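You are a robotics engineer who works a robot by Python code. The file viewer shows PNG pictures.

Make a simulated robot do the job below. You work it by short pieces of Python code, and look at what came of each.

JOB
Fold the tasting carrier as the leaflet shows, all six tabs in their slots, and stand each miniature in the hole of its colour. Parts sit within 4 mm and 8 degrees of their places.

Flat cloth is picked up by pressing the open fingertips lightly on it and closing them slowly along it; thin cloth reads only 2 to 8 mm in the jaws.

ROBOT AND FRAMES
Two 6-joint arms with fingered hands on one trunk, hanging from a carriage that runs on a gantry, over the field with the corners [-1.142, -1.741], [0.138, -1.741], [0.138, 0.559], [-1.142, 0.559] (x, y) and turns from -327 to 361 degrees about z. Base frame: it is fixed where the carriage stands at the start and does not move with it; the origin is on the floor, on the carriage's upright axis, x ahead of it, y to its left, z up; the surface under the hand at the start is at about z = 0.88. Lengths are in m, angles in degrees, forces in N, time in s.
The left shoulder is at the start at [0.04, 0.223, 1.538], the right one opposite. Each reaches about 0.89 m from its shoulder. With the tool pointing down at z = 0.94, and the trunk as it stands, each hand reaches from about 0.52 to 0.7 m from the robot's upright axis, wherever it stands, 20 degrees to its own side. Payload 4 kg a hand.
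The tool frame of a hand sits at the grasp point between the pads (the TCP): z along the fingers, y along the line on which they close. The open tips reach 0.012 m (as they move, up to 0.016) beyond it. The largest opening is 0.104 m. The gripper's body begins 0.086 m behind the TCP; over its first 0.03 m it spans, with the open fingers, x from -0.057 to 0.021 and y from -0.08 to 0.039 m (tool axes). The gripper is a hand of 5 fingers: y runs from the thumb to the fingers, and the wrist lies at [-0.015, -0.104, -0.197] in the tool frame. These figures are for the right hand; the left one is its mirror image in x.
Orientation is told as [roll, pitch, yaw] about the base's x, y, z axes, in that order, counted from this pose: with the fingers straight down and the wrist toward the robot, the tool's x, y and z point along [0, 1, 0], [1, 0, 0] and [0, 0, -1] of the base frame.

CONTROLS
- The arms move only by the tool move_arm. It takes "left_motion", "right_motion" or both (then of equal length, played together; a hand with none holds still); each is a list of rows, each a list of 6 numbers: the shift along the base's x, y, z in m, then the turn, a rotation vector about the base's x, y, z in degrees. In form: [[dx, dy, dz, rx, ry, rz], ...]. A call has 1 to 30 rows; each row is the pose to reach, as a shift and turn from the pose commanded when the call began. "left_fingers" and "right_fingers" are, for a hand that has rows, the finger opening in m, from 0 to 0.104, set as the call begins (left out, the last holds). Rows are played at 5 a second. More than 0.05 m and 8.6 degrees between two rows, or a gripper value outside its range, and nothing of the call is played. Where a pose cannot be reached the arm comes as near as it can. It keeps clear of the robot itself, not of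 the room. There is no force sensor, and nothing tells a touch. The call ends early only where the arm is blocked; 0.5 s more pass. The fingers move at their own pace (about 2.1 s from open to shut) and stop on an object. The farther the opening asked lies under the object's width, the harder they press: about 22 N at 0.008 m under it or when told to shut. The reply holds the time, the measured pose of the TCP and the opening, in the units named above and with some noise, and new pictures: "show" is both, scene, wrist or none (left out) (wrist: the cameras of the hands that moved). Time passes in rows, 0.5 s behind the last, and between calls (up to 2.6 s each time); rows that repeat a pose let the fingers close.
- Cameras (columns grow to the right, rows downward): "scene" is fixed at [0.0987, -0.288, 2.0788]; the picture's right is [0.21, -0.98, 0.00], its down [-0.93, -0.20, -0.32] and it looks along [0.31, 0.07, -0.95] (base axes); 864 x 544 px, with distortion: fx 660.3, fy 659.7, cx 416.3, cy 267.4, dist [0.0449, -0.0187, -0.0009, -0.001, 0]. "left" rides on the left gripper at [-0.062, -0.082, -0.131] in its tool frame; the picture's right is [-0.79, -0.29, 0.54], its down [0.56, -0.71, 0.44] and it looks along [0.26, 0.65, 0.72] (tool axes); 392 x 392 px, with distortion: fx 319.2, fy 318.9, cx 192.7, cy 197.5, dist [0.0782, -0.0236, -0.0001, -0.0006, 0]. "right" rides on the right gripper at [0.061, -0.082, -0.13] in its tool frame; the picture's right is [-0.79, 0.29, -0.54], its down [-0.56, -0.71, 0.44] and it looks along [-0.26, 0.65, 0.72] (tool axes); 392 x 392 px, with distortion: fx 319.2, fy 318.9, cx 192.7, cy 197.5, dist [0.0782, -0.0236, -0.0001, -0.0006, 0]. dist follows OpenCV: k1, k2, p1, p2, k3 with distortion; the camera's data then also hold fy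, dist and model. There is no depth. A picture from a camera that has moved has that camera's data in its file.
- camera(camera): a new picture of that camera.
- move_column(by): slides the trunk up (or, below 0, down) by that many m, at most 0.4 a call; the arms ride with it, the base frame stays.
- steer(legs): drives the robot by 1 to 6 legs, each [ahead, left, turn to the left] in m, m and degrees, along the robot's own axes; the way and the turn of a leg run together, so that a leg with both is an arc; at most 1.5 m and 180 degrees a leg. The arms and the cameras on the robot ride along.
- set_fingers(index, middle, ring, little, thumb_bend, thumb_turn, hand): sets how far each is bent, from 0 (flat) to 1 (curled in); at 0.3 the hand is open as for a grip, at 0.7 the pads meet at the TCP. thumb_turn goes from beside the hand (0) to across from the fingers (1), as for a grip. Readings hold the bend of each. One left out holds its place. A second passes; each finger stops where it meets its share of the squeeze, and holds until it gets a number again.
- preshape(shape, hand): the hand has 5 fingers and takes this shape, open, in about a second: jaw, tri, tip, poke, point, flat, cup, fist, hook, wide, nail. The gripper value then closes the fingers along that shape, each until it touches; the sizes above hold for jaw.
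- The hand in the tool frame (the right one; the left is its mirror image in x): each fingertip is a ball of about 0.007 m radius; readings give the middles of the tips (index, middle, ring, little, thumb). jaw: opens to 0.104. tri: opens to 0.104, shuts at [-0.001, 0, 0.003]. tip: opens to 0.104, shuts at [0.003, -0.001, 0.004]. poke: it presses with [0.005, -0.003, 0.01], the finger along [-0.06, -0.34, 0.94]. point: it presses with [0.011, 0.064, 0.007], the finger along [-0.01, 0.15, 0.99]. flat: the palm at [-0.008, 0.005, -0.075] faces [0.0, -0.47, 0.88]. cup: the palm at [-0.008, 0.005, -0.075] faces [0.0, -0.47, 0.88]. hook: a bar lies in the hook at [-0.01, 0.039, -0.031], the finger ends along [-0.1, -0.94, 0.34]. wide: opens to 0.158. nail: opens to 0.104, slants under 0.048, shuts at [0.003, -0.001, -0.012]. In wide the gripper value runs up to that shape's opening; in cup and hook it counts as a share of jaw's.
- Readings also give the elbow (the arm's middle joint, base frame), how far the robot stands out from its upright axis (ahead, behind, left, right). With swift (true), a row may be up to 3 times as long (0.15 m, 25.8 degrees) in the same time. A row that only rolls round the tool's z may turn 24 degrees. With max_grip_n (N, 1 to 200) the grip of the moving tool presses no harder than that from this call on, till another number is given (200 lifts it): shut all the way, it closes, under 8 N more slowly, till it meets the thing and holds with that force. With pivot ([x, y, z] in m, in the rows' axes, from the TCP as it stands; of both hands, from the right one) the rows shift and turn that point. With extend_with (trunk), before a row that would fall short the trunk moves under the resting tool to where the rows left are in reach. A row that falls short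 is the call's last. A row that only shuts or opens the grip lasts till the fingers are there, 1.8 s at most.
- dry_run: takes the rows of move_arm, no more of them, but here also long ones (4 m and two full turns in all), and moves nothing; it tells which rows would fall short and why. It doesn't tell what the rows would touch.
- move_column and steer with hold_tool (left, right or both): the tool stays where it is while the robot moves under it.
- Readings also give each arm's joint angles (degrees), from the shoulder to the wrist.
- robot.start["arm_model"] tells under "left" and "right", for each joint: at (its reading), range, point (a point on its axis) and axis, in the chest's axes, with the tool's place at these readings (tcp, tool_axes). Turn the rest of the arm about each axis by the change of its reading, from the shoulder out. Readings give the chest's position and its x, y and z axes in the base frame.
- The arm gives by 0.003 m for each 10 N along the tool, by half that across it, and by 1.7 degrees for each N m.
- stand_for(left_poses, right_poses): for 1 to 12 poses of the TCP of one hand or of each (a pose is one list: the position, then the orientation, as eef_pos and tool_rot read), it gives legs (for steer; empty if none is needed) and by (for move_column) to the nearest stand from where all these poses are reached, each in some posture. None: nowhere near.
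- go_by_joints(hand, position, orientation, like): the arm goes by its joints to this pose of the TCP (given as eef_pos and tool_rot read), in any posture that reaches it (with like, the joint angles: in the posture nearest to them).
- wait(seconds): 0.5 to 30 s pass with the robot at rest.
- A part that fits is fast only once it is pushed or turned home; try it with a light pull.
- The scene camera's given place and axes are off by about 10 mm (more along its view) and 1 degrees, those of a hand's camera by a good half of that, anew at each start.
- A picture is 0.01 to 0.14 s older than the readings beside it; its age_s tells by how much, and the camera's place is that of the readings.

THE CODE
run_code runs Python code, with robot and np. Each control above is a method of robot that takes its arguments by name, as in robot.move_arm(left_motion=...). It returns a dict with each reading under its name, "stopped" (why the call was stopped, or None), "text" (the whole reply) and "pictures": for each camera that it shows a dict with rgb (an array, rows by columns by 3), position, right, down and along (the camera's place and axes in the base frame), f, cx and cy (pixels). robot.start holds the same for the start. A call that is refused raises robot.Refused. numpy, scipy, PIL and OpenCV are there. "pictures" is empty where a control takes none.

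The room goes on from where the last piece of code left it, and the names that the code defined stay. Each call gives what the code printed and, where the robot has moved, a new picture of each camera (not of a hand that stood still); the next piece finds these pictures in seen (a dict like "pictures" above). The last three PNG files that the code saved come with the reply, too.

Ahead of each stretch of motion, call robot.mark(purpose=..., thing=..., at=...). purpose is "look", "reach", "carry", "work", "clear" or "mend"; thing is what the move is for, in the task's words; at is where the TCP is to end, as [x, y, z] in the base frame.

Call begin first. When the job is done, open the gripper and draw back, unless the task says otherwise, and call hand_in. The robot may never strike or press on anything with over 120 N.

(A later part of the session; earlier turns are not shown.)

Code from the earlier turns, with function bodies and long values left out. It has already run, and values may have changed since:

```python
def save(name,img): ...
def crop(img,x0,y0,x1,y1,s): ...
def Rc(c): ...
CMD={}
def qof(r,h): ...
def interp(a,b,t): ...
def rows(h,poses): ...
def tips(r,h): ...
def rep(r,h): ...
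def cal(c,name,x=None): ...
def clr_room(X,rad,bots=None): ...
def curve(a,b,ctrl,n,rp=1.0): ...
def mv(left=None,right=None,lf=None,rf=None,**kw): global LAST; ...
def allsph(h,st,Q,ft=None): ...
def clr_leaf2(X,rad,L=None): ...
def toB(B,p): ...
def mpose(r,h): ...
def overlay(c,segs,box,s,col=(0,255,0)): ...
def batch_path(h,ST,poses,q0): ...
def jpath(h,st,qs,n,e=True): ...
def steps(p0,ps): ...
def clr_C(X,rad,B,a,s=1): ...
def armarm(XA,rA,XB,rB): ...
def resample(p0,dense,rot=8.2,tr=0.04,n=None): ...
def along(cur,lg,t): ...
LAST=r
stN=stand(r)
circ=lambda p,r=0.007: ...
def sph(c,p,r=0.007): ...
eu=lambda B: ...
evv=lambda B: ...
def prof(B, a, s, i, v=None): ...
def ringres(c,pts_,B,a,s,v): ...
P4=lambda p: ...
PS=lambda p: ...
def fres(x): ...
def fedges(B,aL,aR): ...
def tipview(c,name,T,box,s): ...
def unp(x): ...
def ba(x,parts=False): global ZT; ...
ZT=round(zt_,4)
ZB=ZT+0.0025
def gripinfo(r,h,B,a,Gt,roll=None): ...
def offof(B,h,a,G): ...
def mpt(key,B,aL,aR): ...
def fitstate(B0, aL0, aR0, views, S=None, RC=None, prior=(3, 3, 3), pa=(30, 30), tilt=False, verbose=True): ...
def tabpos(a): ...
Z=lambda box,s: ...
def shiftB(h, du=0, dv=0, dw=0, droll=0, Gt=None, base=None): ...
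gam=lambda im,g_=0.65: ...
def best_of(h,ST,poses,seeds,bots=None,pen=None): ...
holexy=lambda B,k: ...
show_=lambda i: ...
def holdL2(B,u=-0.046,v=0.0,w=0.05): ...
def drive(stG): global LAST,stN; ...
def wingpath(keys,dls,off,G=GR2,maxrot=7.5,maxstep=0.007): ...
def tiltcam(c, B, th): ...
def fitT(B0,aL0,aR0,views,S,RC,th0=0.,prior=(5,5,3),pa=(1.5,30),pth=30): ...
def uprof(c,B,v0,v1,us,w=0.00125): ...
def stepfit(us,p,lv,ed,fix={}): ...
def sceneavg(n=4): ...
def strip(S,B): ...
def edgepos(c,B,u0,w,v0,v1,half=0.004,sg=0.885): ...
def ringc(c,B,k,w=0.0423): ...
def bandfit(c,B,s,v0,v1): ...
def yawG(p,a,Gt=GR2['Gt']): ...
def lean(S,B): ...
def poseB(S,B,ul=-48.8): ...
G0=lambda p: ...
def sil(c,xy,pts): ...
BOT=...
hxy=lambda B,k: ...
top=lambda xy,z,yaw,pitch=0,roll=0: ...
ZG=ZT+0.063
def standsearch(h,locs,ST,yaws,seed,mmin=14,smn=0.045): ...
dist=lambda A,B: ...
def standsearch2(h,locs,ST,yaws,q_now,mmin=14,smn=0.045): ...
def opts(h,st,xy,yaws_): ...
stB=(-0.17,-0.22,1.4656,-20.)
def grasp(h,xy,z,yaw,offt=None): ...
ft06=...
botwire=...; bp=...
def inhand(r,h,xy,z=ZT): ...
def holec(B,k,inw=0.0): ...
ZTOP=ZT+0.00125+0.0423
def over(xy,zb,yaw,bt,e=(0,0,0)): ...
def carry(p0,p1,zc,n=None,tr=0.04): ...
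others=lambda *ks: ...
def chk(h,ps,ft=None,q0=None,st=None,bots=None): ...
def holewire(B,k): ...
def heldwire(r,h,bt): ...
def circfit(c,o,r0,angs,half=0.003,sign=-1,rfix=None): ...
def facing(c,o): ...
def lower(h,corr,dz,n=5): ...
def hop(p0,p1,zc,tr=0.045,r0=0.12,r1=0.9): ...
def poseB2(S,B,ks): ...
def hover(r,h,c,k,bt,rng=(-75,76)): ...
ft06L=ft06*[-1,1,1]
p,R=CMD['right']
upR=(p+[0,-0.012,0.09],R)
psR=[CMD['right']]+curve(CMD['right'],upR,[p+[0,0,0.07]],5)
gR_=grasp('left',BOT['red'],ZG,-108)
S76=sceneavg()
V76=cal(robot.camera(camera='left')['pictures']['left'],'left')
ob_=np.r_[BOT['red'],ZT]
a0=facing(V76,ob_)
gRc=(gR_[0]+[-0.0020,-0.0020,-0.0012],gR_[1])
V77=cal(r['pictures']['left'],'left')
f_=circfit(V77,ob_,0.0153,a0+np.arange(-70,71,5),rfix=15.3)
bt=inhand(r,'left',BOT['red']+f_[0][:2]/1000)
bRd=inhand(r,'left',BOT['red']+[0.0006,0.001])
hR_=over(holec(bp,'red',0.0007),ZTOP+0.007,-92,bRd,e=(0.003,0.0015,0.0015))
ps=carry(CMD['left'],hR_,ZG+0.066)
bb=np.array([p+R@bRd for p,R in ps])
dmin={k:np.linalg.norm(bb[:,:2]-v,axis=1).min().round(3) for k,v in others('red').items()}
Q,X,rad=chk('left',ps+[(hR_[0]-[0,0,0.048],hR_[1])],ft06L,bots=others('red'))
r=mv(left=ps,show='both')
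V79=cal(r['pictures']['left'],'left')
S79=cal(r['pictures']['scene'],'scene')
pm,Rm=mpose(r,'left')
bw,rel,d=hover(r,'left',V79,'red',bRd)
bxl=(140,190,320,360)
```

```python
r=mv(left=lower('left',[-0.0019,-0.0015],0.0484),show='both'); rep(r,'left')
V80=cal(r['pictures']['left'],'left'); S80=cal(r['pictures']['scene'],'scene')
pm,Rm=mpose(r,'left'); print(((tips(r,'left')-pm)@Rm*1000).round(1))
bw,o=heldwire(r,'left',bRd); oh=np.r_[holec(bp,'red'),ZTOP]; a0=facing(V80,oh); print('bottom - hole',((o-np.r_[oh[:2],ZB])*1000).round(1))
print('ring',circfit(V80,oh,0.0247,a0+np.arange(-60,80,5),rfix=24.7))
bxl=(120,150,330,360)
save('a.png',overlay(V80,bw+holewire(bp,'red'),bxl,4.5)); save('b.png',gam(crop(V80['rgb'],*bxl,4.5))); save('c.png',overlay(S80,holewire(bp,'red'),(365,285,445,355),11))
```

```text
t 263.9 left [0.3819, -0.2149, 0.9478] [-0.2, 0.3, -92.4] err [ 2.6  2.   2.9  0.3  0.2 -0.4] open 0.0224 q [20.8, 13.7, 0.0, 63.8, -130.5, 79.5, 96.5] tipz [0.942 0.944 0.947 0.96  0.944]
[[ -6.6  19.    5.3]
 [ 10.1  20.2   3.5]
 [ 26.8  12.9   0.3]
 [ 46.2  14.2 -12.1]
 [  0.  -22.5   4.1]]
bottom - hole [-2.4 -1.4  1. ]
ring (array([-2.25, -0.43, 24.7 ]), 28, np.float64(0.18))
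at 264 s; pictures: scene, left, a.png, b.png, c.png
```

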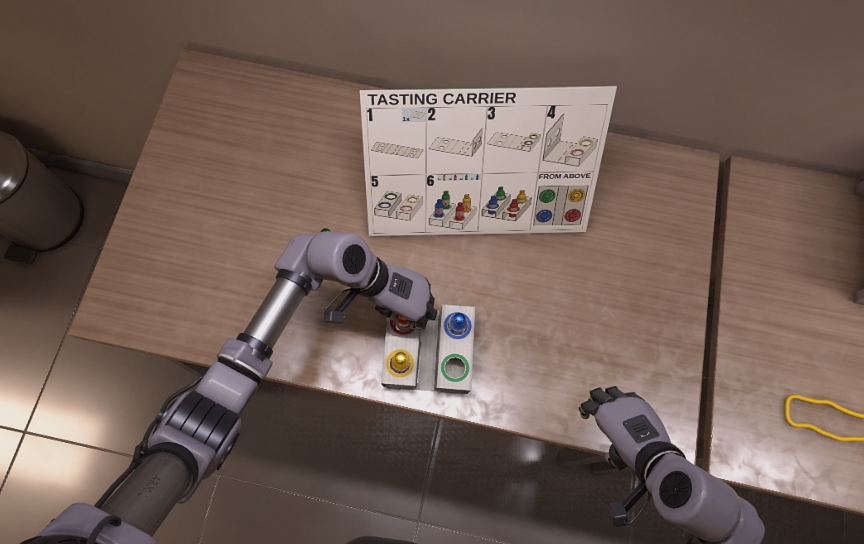

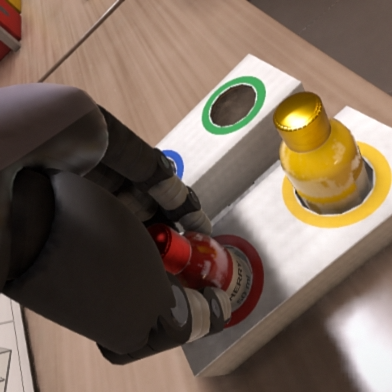

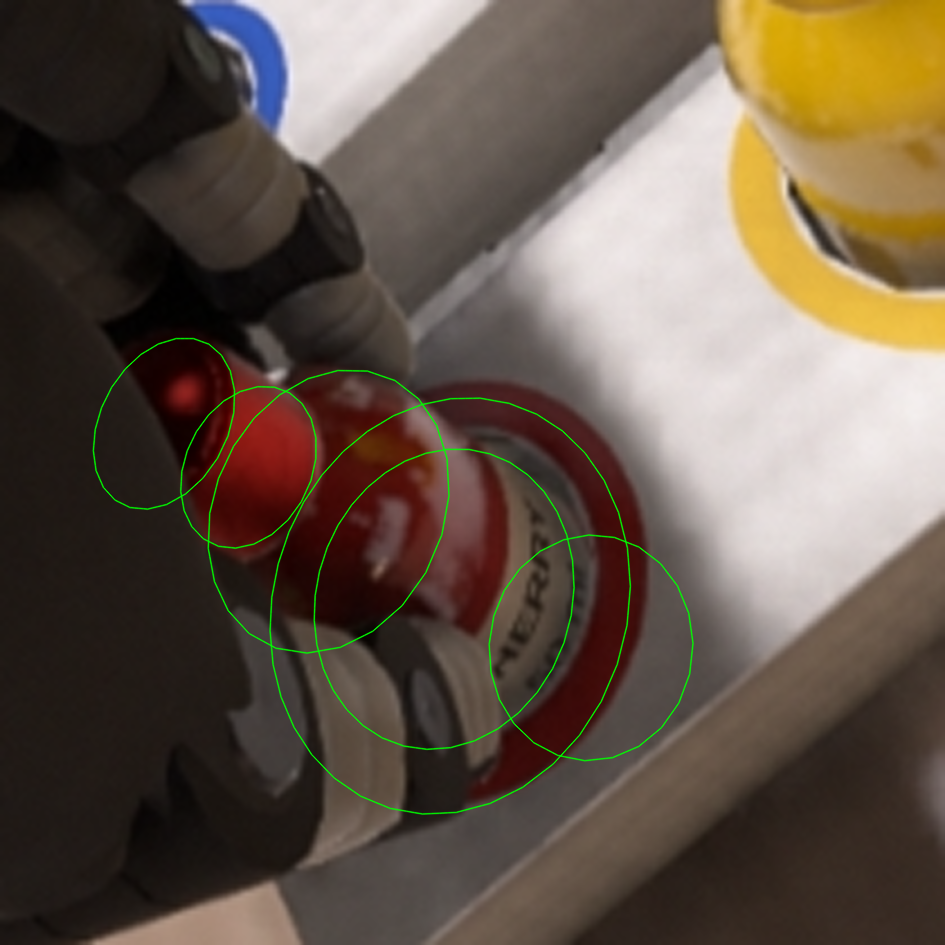

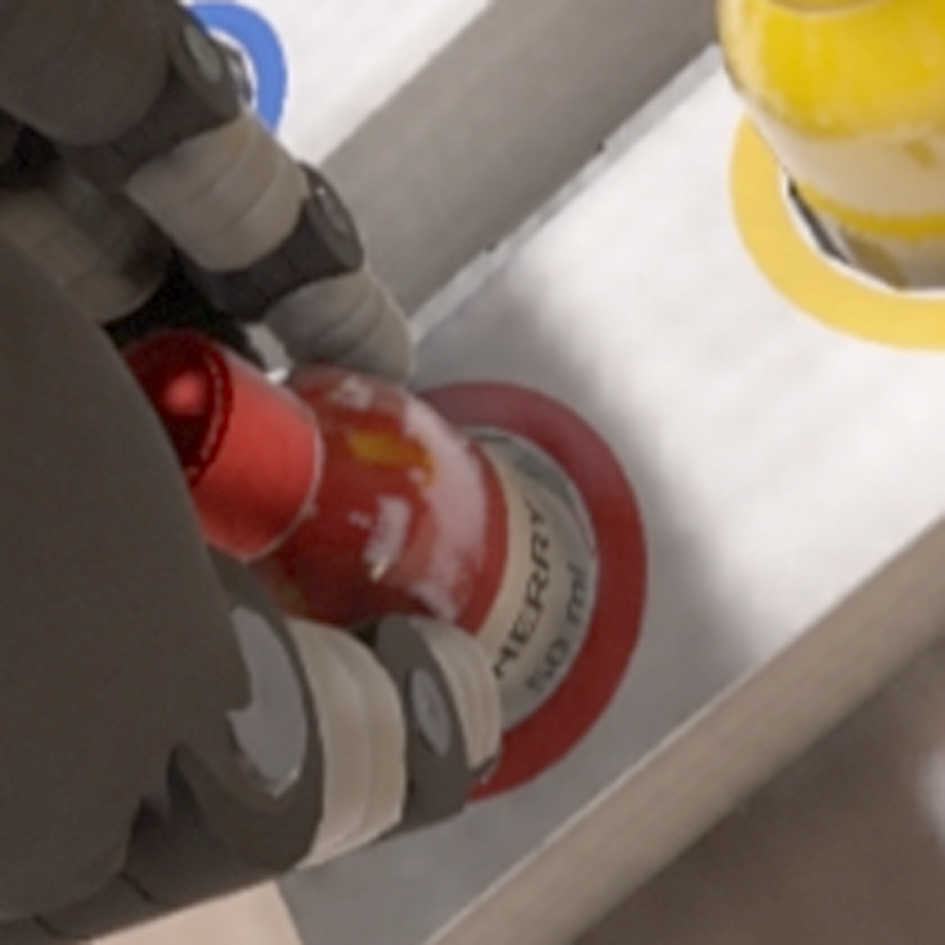

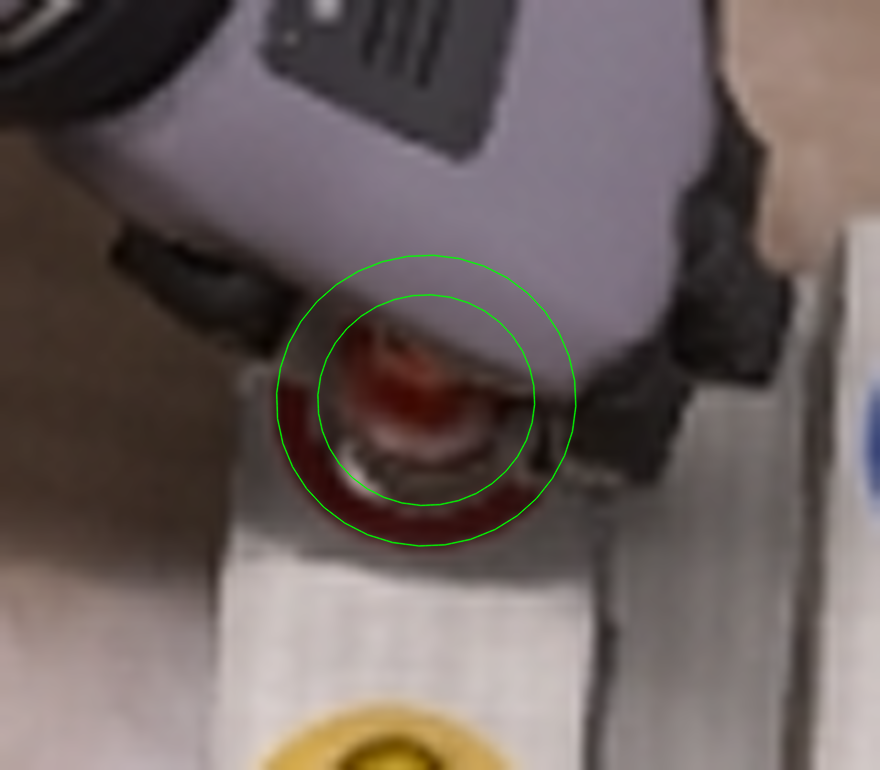

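```python
BOT['red']=holec(bp,'red')
gG=grasp('left',BOT['green'],ZG,-50); gGc=(gG[0]+[-0.0028,-0.0018,-0.0015],gG[1]); preG=(gGc[0]+[0,0,0.058],gG[1])
ps=hop(CMD['left'],preG,1.022,tr=0.035); print(len(ps),steps(CMD['left'],ps)); print(np.array([p[0] for p in ps]).round(3))
Q,X,rad=chk('left',ps+[gGc],ft06L); print((clr_leaf2(X,rad)*1000).round(0))
print(robot.dry_run(left_motion=rows('left',ps+[gGc]))['text'][:60])
```

```text
11 (np.float64(0.033), np.float64(6.4))
[[ 0.379 -0.217  0.961]
 [ 0.38  -0.215  0.982]
 [ 0.386 -0.208  1.006]
 [ 0.4   -0.187  1.022]
 [ 0.418 -0.16   1.028]
 [ 0.436 -0.133  1.029]
 [ 0.454 -0.106  1.027]
 [ 0.471 -0.081  1.024]
 [ 0.485 -0.061  1.018]
 [ 0.493 -0.05   1.012]
 [ 0.495 -0.045  1.   ]]
left ok True q end [  22.   30.   51. -119.   56.  118.] min j2 14.0 marg 31.0 room [ 8. 11. 18. 23. 37. 61. 60. 43. 33. 27. 18. -4.] leaf 40.0
[164. 174. 177. 165. 144. 120.  96.  76.  65.  64.  60.  40.]
every row is in reach
left fingertips at the last pose, as n
at 264 s; pictures: scene
```

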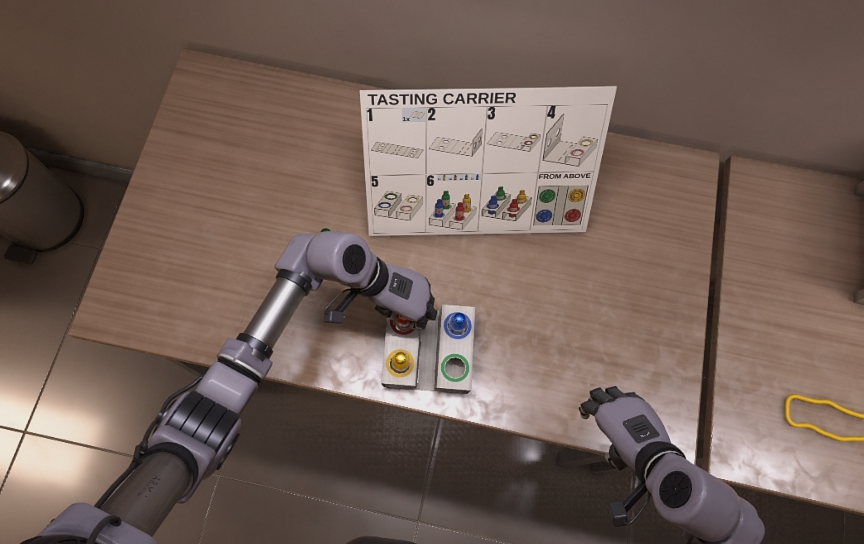

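```python
robot.mark(purpose='reach',thing='green miniature',at=[float(x) for x in gG[0]])
r=mv(left=[CMD['left']]+ps,lf=0.056,show='both'); rep(r,'left')
V81=cal(r['pictures']['left'],'left'); S81=sceneavg()
ob_=np.r_[BOT['green'],ZT]; a0=facing(V81,ob_); print(circfit(V81,ob_,0.0153,a0+np.arange(-70,71,5),rfix=15.3)); print(ringc(S81,bp,'green'))
save('a.png',overlay(V81,botwire(BOT['green']),(0,0,392,392),2.5))
save('b.png',overlay(S81,sum([botwire(holec(bp,k),ZB)[3:] for k in ('yellow','blue','red')],[]),(375,295,505,415),8))
```

```text
t 268.1 left [0.4998, -0.0432, 1.0009] [0.1, 0.2, -50.0] err [ 4.4  2.3  1.   0.2  0.1 -0. ] open 0.0542 q [21.9, 33.4, 0.0, 61.0, -120.4, 62.8, 126.5] tipz [0.996 0.997 1.    1.013 0.998]
(array([-2.14, -2.24, 15.3 ]), 18, np.float64(0.16))
[ 48.34 -38.21  22.05]
at 268 s; pictures: scene, left, a.png, b.png
```

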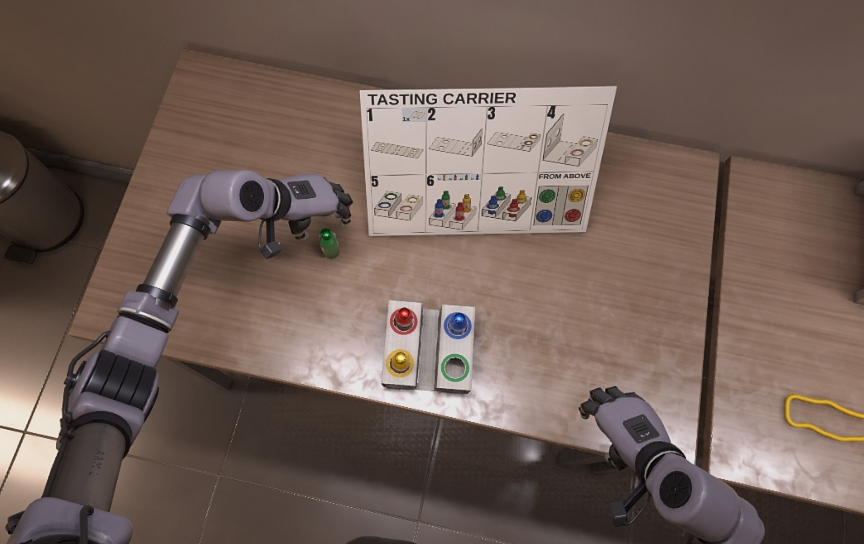

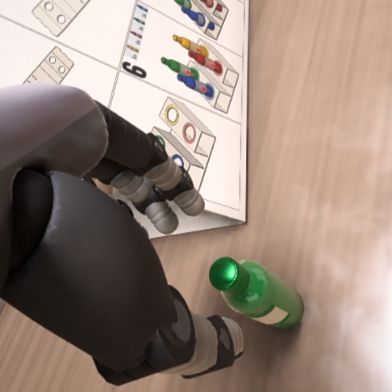

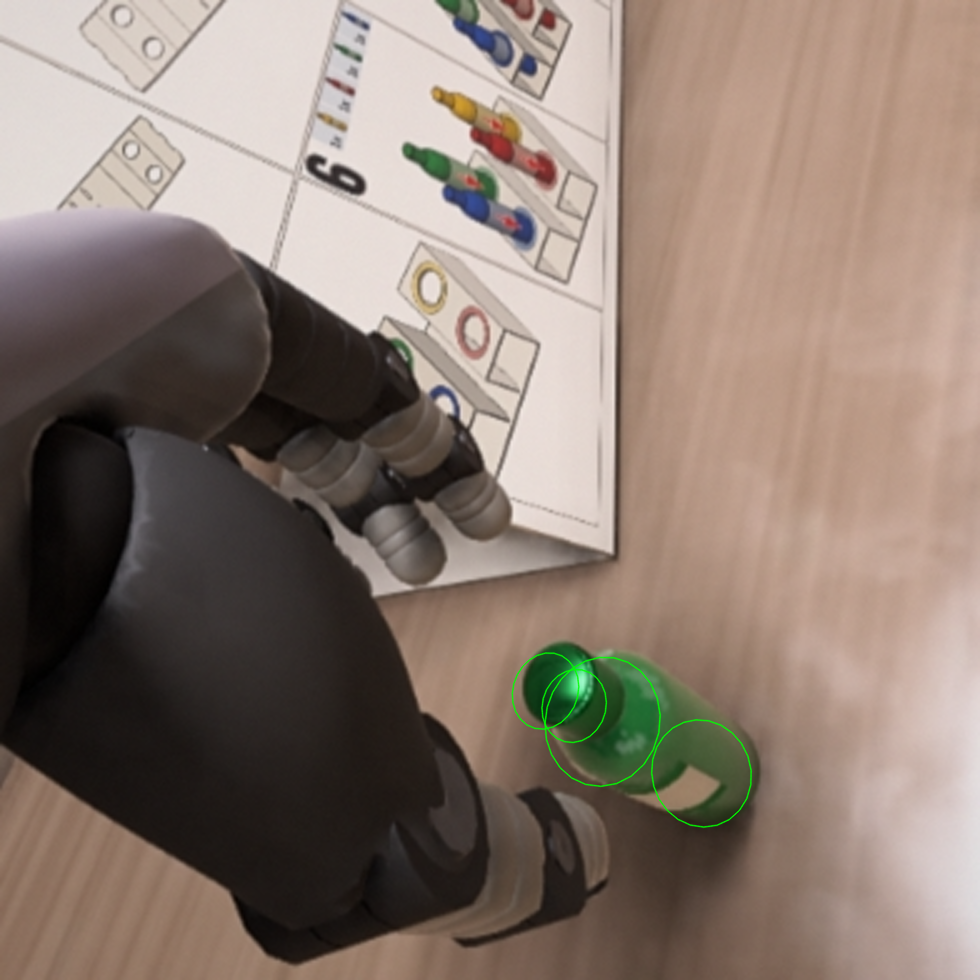

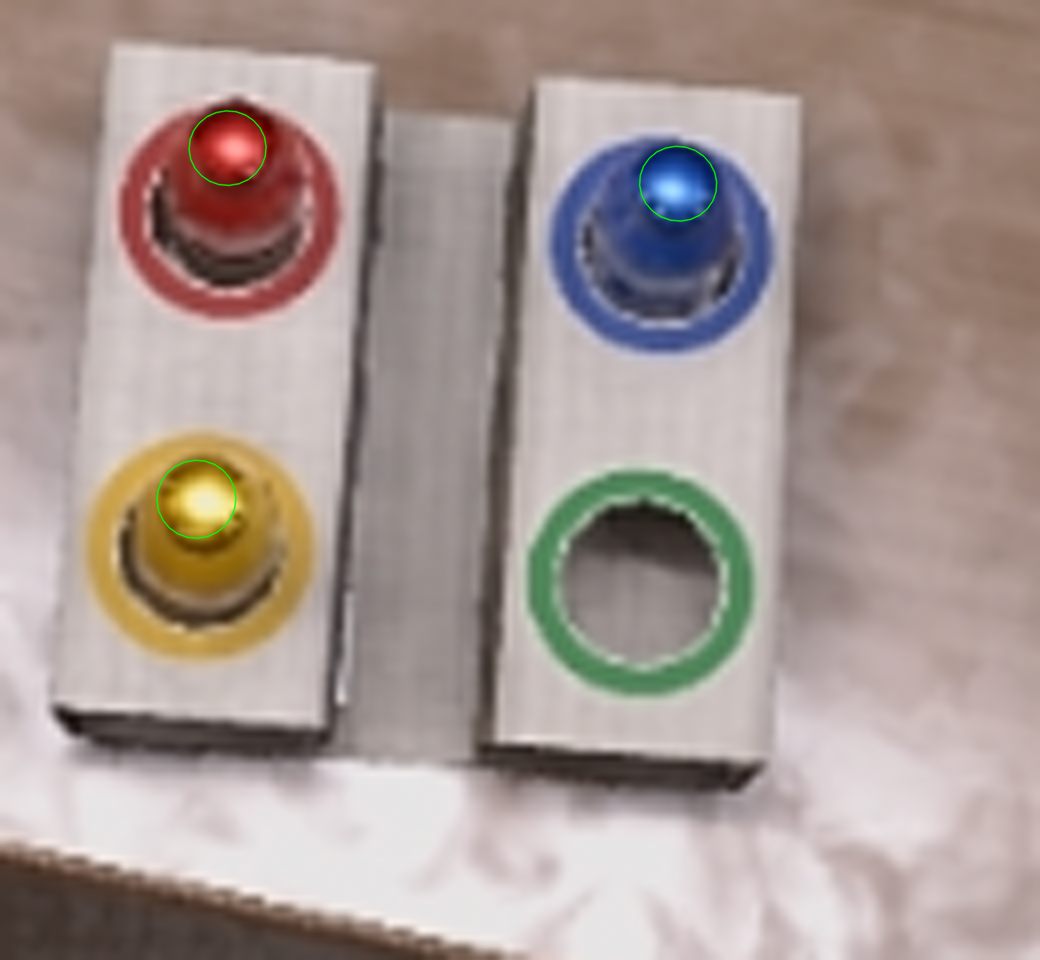

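```python
BOT['green']=BOT['green']+[-0.002,-0.002]
bt=inhand(r,'left',BOT['green']); pm,Rm=mpose(r,'left'); c_=Rm@np.r_[bt[:2]-[0.0015,0.001],0]; print(bt.round(4),c_.round(4))
gGc=(gGc[0]+np.r_[c_[:2],0],gGc[1])
ps=curve(CMD['left'],gGc,[gGc[0]+[0,0,0.045]],4)
r=mv(left=ps,show='wrist'); rep(r,'left'); V82=cal(r['pictures']['left'],'left')
ob_=np.r_[BOT['green'],ZT]; a0=facing(V82,ob_)
f_=circfit(V82,ob_,0.0153,a0+np.arange(-70,71,5),rfix=15.3); bt=inhand(r,'left',BOT['green']+f_[0][:2]/1000); print(f_,bt.round(4))
save('a.png',overlay(V82,botwire(BOT['green']),(0,0,392,392),2.5))
if abs(bt[0]-0.0015)<0.0028 and abs(bt[1]-0.001)<0.004:
    r=mv(left=[gGc],lf=0.021,show='wrist'); rep(r,'left'); V83=cal(r['pictures']['left'],'left')
    pm,Rm=mpose(r,'left'); print(((tips(r,'left')-pm)@Rm*1000).round(1))
    f_=circfit(V83,ob_,0.0153,a0+np.arange(-70,71,5),rfix=15.3); bG=inhand(r,'left',BOT['green']+f_[0][:2]/1000); print(bG.round(4),f_)
    save('b.png',overlay(V83,botwire(BOT['green']),(0,0,392,392),2.5))
```

```text
[-0.003  0.001  0.12 ] [-0.004 -0.003 -0.   ]
t 269.3 left [0.4953, -0.0463, 0.9422] [0.0, 0.2, -50.0] err [3.4 2.2 0.3 0.2 0.1 0. ] open 0.0542 q [22.1, 29.6, 0.0, 51.1, -119.1, 56.2, 117.8] tipz [0.937 0.939 0.941 0.954 0.94 ]
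(array([ 0.67, -0.61, 15.3 ]), 19, np.float64(0.13)) [0.003 0.002 0.062]
t 270.8 left [0.4953, -0.0462, 0.9424] [0.1, 0.2, -50.0] err [ 3.4  2.3  0.5  0.2  0.1 -0. ] open 0.0255 q [22.0, 29.7, 0.0, 51.2, -119.2, 56.2, 117.9] tipz [0.939 0.939 0.942 0.955 0.939]
[[ -6.7  19.4   3.7]
 [ 10.   21.1   3.8]
 [ 26.8  15.5   0.2]
 [ 45.8  16.  -12.1]
 [  0.  -19.3   3.3]]
[0.001 0.002 0.062] (array([-0.46, -1.08, 15.3 ]), 21, np.float64(0.09))
at 271 s; pictures: scene, left, a.png, b.png
```

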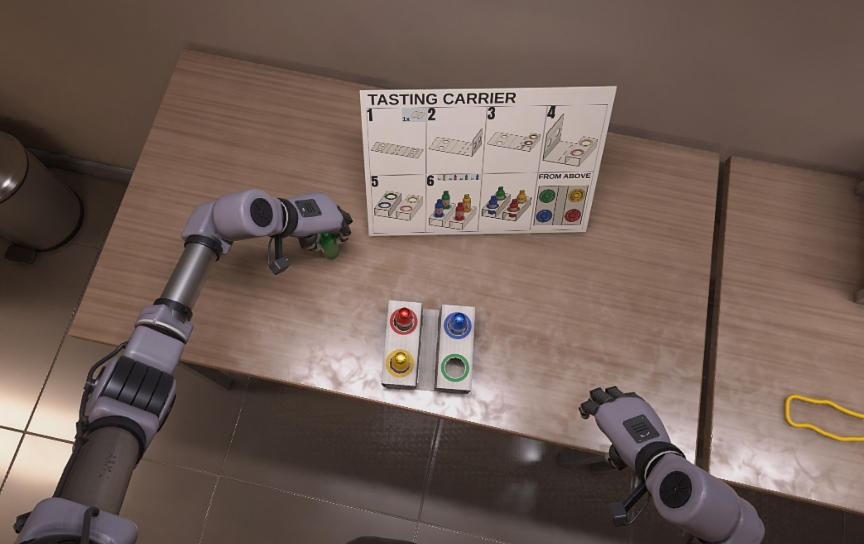

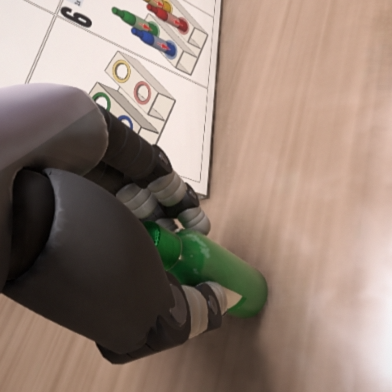

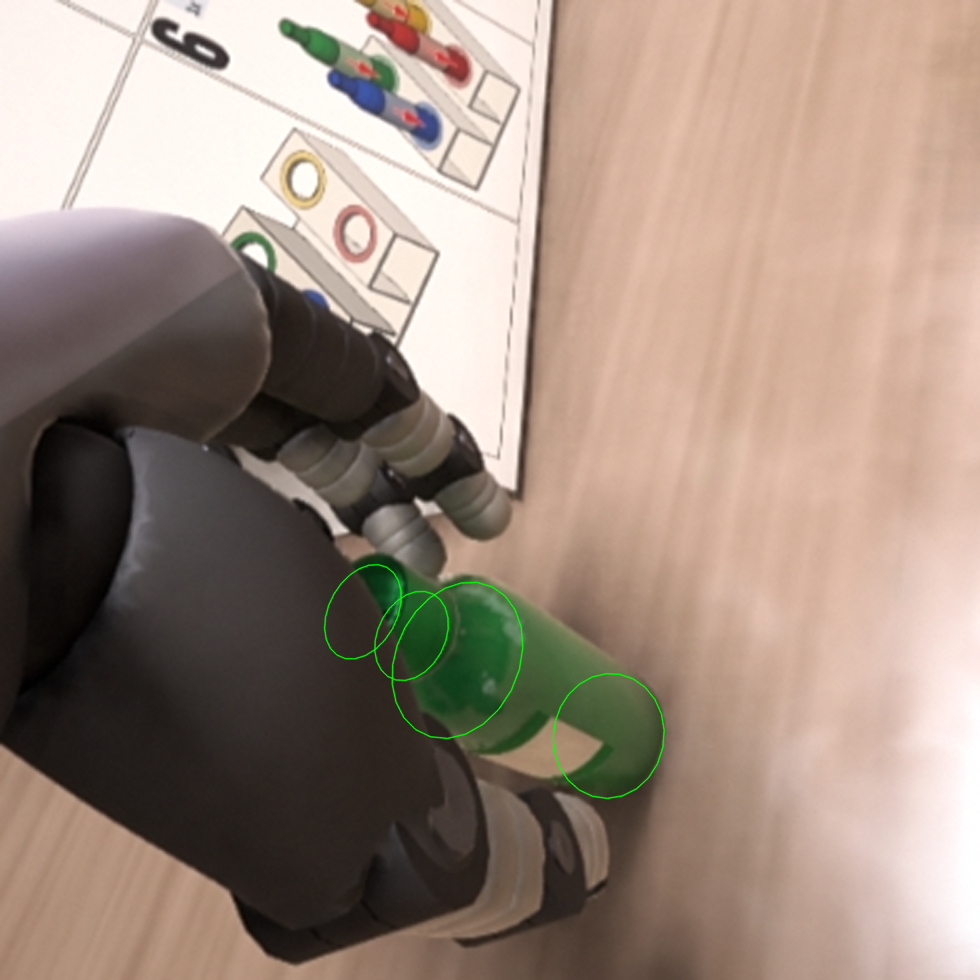

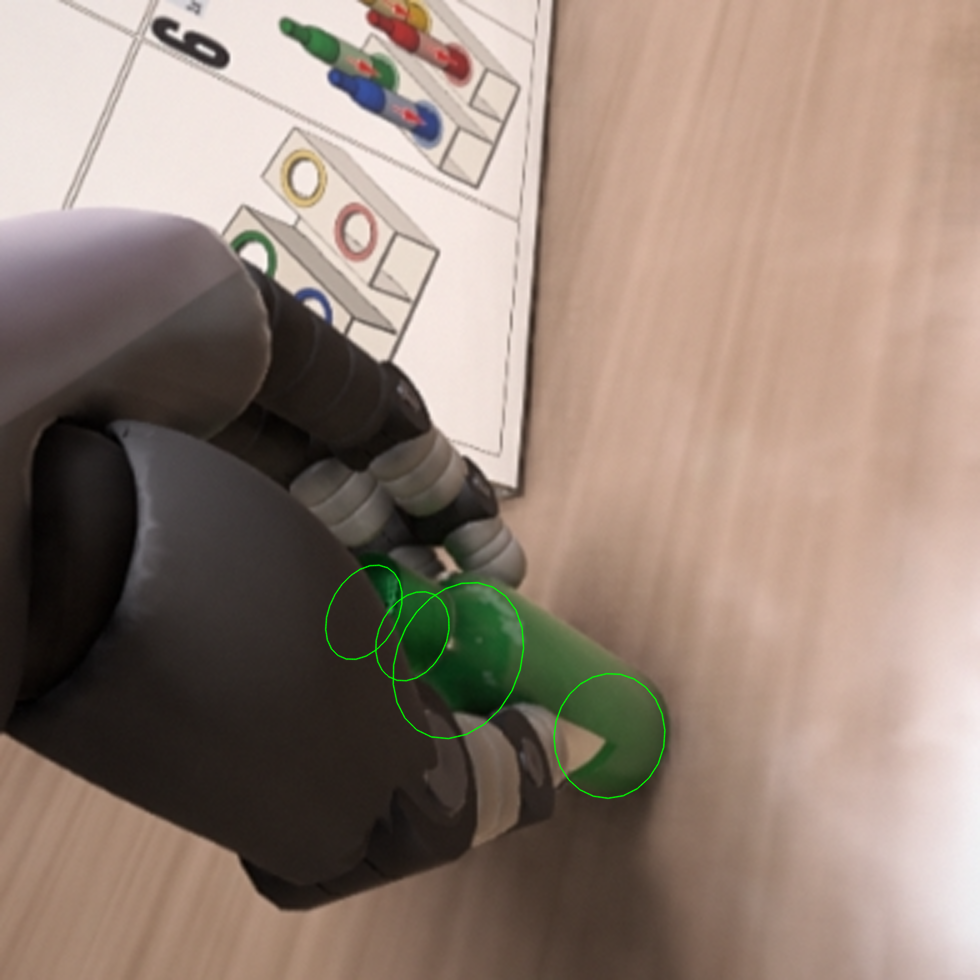

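```python
hG=over(holec(bp,'green',0.0007),ZTOP+0.007,-95,bG,e=(0.003,0.002,0.0015))
ps=carry(CMD['left'],hG,ZG+0.135); print(len(ps),steps(CMD['left'],ps))
dn=[interp(a,b,t) for a,b in zip([CMD['left']]+ps[:-1],ps) for t in (0.33,0.67,1)]
bb=np.array([p+R@bG for p,R in dn]); print((toB(bp,bb[2::3])*1000).round(0))
cl=np.min([np.hypot(np.maximum(np.linalg.norm(bb[:,:2]-v,axis=1)-0.031,0),np.maximum(bb[:,2]-(ZB+0.096),0)) for k,v in others('green').items()],0); print('bottle clearance',(cl*1000).round(0))
Q,X,rad=chk('left',ps+[(hG[0]-[0,0,0.048],hG[1])],ft06L,bots=others('green')); print(Q.round(0)[::2])
XR,rR=allsph('right',stN,np.tile(qof(LAST,'right'),(len(Q),1)),ft06); print('armarm',armarm(X,rad,XR,rR).min().round(3))
print(robot.dry_run(left_motion=rows('left',ps))['text'][:30])
```

```text
16 (np.float64(0.037), np.float64(5.0))
[[-196.  170.   15.]
 [-196.  170.   36.]
 [-193.  168.   62.]
 [-187.  162.   89.]
 [-171.  148.  114.]
 [-147.  127.  128.]
 [-119.  104.  134.]
 [ -91.   79.  136.]
 [ -62.   55.  136.]
 [ -35.   31.  133.]
 [  -8.    8.  128.]
 [  15.  -12.  120.]
 [  35.  -29.  106.]
 [  45.  -38.   85.]
 [  49.  -41.   65.]
 [  49.  -42.   48.]]
bottle clearance [167. 167. 167. 167. 166. 166. 165. 164. 163. 160. 157. 154. 147. 140. 134. 124. 115. 106.  95.  85.  75.  65.  56.  48.  42.  39.  38.  38.  37.  36.  34.
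  33.  36.  41.  38.  37.  36.  36.  39.  40.  43.  46.  47.  47.  48.  49.  49.  49.]
left ok True q end [  17.    0.   72. -144.   80.  101.] min j2 0.0 marg 19.0 room [ 62.  84. 109. 137. 138. 119.  99.  85.  80.  81.  75.  69.  63.  53.  42.  35.  17.] leaf 47.0
[[  21.   31.   56. -120.   58.  122.]
 [  20.   33.   65. -121.   63.  129.]
 [  22.   34.   73. -121.   73.  130.]
 [  21.   29.   82. -123.   80.  129.]
 [  21.   21.   88. -129.   87.  128.]
 [  20.   11.   90. -136.   92.  123.]
 [  20.    3.   87. -142.   94.  113.]
 [  18.    0.   82. -144.   89.  108.]
 [  17.    0.   72. -144.   80.  101.]]
armarm 0.131
every row is in reach
left fin
at 271 s; pictures: scene
```

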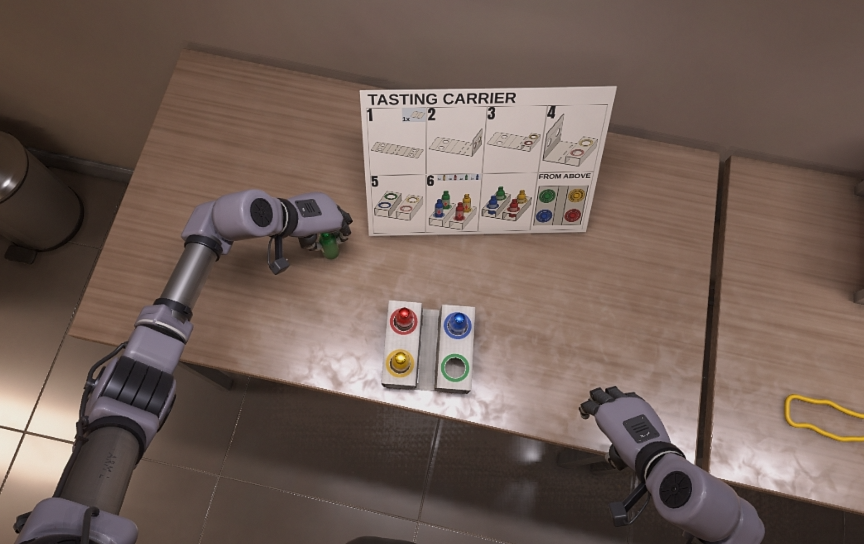

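```python
robot.mark(purpose='carry',thing='green miniature',at=[float(x) for x in hG[0]-[0,0,0.048]])
r=mv(left=ps,show='both'); rep(r,'left')
V84=cal(r['pictures']['left'],'left'); S84=cal(r['pictures']['scene'],'scene')
pm,Rm=mpose(r,'left'); print(((tips(r,'left')-pm)@Rm*1000).round(1))
bw,rel,d=hover(r,'left',V84,'green',bG)
bxl=(140,190,320,360)
save('a.png',overlay(V84,bw+holewire(bp,'green'),bxl,5)); save('b.png',gam(crop(V84['rgb'],*bxl,5))); save('c.png',overlay(S84,bw[:1]+holewire(bp,'green'),(415,330,495,400),11))
```

```text
t 274.4 left [0.3182, -0.3153, 0.994] [0.1, 0.3, -95.2] err [ 1.   4.3  2.6  0.3 -0.1 -0.2] open 0.0226 q [17.5, 0.9, 0.0, 80.2, -143.7, 87.7, 106.2] tipz [0.99  0.99  0.994 1.006 0.991]
[[ -6.7  19.4   3.7]
 [  9.5  20.    4.2]
 [ 26.9  13.7  -0.2]
 [ 46.2  15.5 -12.1]
 [ -0.  -19.6   3.1]]
by readings [-2.   3.3  8. ] ring (array([ 0.93,  0.35, 24.52]), 31, np.float64(0.05)) bottle (array([-0.01, -0.44, 15.3 ]), 20, np.float64(1.42)) -> bottle-hole xy [-2.9  2.6] uv [-2.9 -2.6]
at 274 s; pictures: scene, left, a.png, b.png, c.png
```

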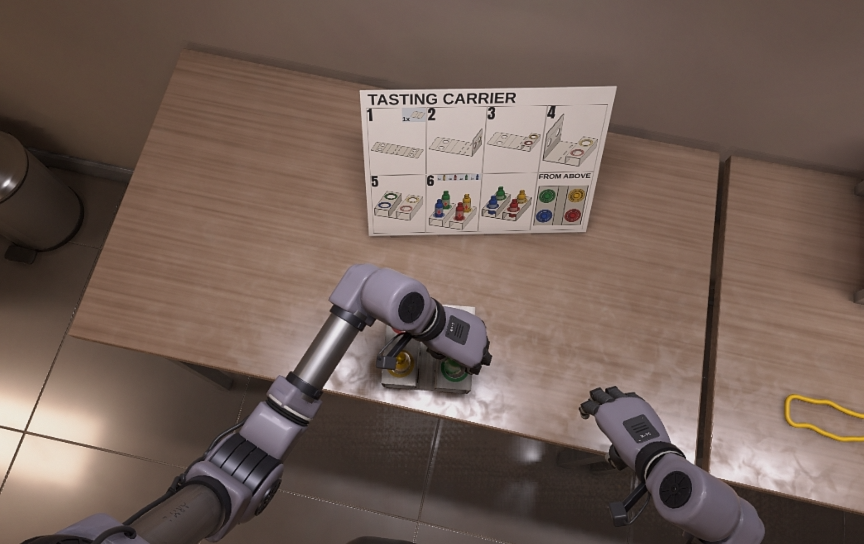

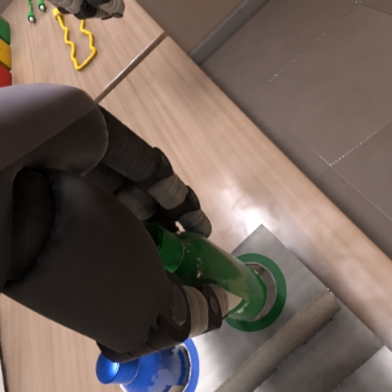

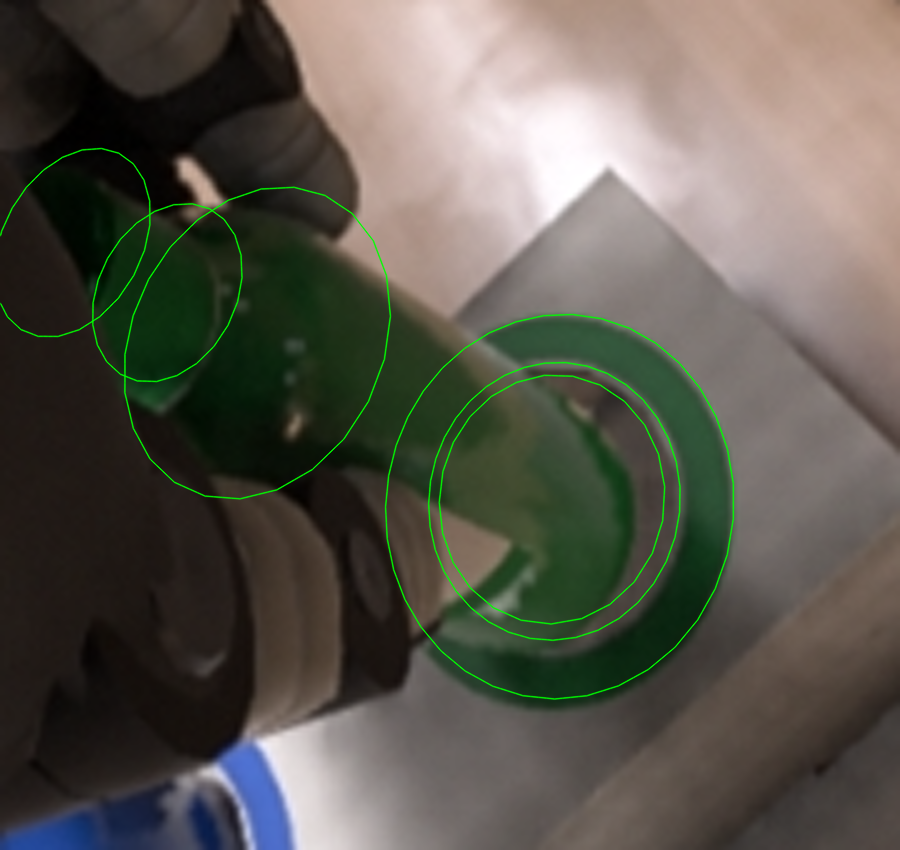

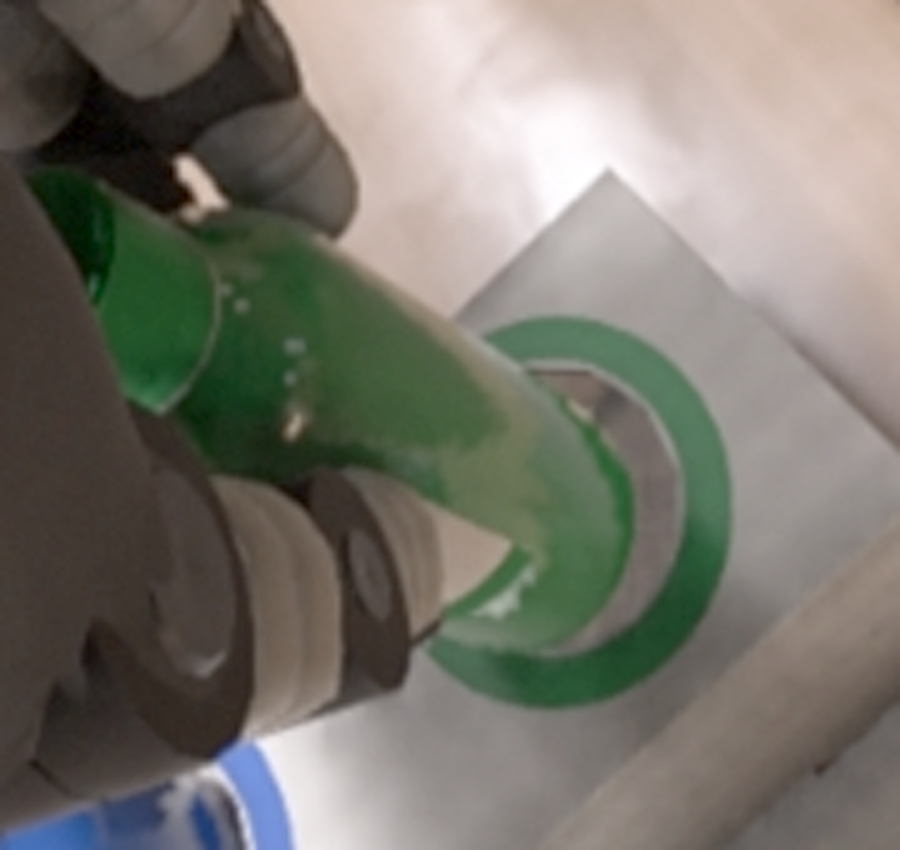

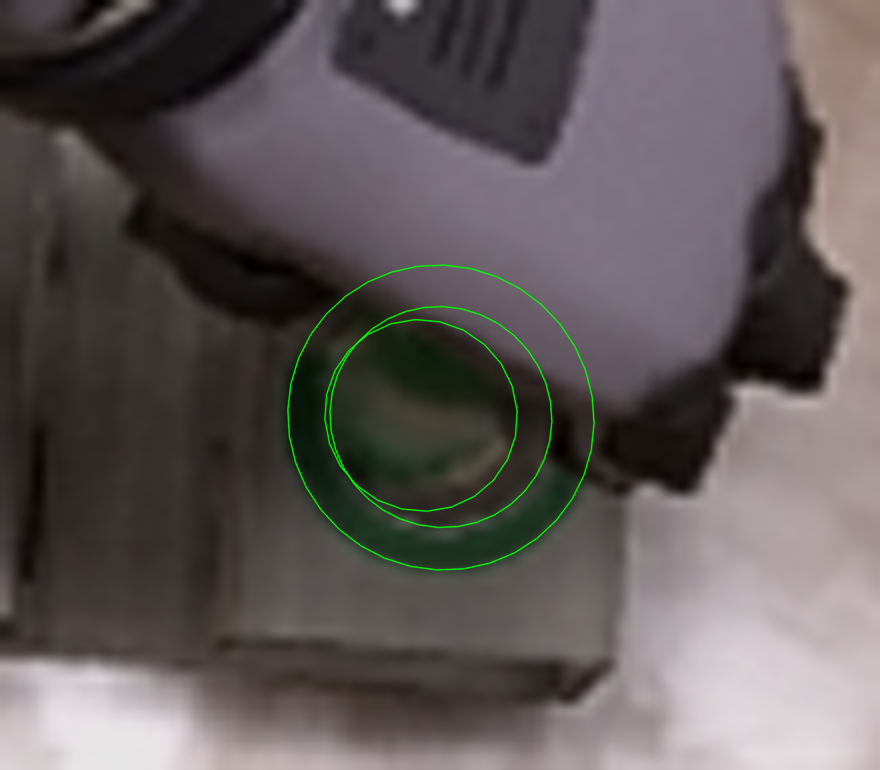

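```python
def campose(c): return np.array(c['position']),Rc(c)
p83,R83=campose(V83); p84,R84=campose(V84)
b83=np.r_[BOT['green']+f_[0][:2]/1000,ZT]; o=p84+R84.T@(R83@(b83-p83)); oh=np.r_[holec(bp,'green'),ZTOP]; a0=facing(V84,oh)
fb=circfit(V84,o,0.0153,a0+np.arange(-70,71,5),rfix=15.3); fr=circfit(V84,oh,0.0247,a0+np.arange(-75,76,5))
print(((o-oh)*1000).round(1),fb,fr); rel=(o-oh)[:2]*1000+fb[0][:2]-fr[0][:2]; print(rel.round(1))
o2=o+np.r_[fb[0][:2]/1000,0]
save('a.png',overlay(V84,botwire(o2[:2],o2[2])+holewire(bp,'green'),bxl,5))
o3=np.r_[oh[:2]+rel/1000,o[2]]; save('c.png',overlay(S84,botwire(o3[:2],o3[2])[:1]+holewire(bp,'green'),(415,330,495,400),11))
save('b.png',np.hstack([gam(crop(V83['rgb'],130,200,290,340,4),0.6),gam(crop(V84['rgb'],130,200,290,340,4),0.6)]))
```

```text
[2.1 2.8 8.1] (array([ 1.18,  1.1 , 15.3 ]), 25, np.float64(0.13)) (array([ 0.93,  0.35, 24.52]), 31, np.float64(0.05))
[2.3 3.5]
at 274 s; pictures: a.png, c.png, b.png
```

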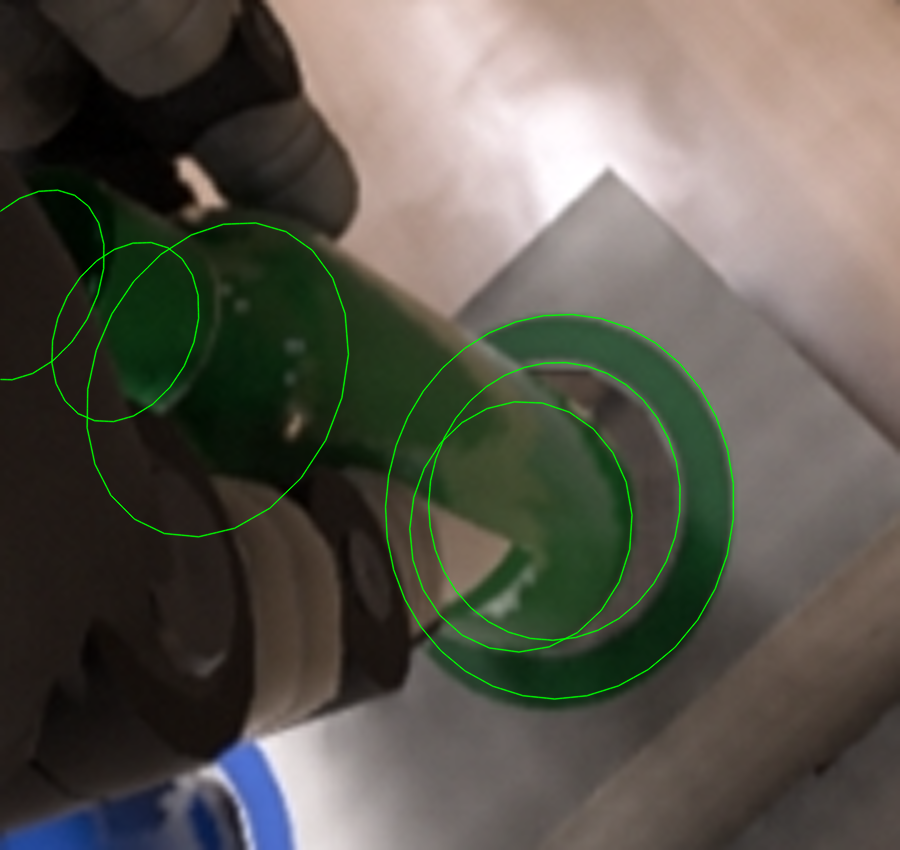

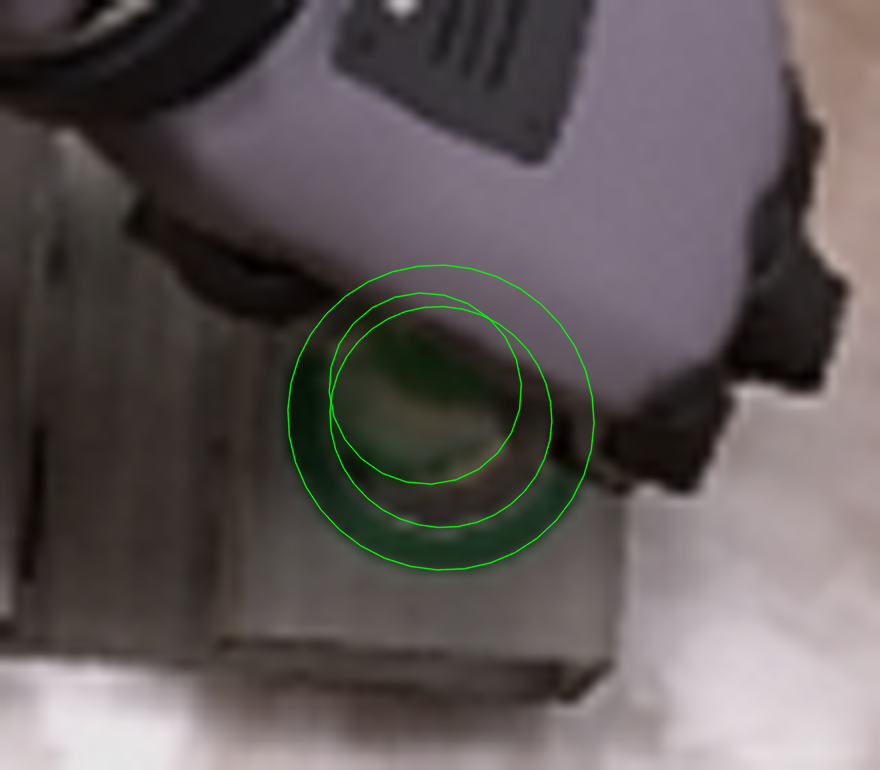

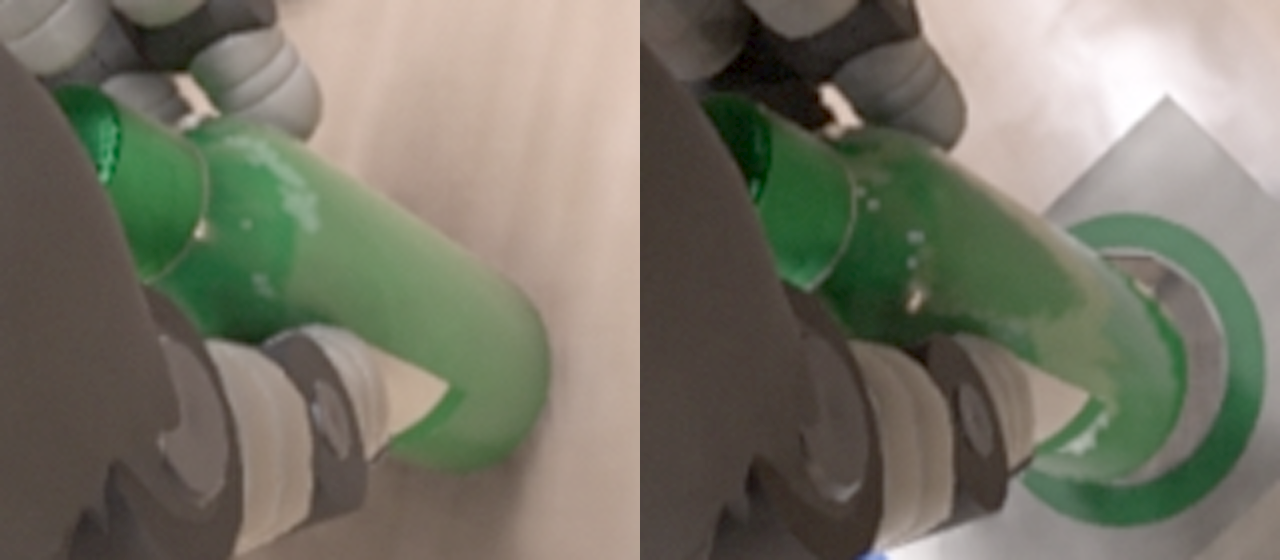

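```python
r=mv(left=lower('left',[-0.0024,-0.0024],0.0497),show='both'); rep(r,'left')
V85=cal(r['pictures']['left'],'left'); S85=cal(r['pictures']['scene'],'scene')
p85,R85=campose(V85); o5=p85+R85.T@(R84@(o2-p84)); a0=facing(V85,oh)
fr=circfit(V85,oh,0.0245,a0+np.arange(-60,80,5),rfix=24.5); print(((o5-np.r_[oh[:2],ZB])*1000).round(1),fr,'rel',((o5-oh)[:2]*1000-fr[0][:2]).round(1))
bxl=(120,150,330,360)
save('b.png',gam(crop(V85['rgb'],*bxl,4.5))); save('c.png',overlay(S85,holewire(bp,'green'),(415,330,495,400),11))
```

```text
t 276.1 left [0.3185, -0.3214, 0.9464] [0.1, 0.2, -95.2] err [ 3.7  0.6  4.7  0.2 -0.1 -0.2] open 0.0237 q [16.8, 0.2, 0.0, 71.9, -143.9, 80.2, 101.0] tipz [0.943 0.942 0.947 0.959 0.943]
[ 0.2 -1.3  0.1] (array([-0.94,  0.02, 24.5 ]), 28, np.float64(0.1)) rel [ 1.1 -1.3]
at 276 s; pictures: scene, left, b.png, c.png
```

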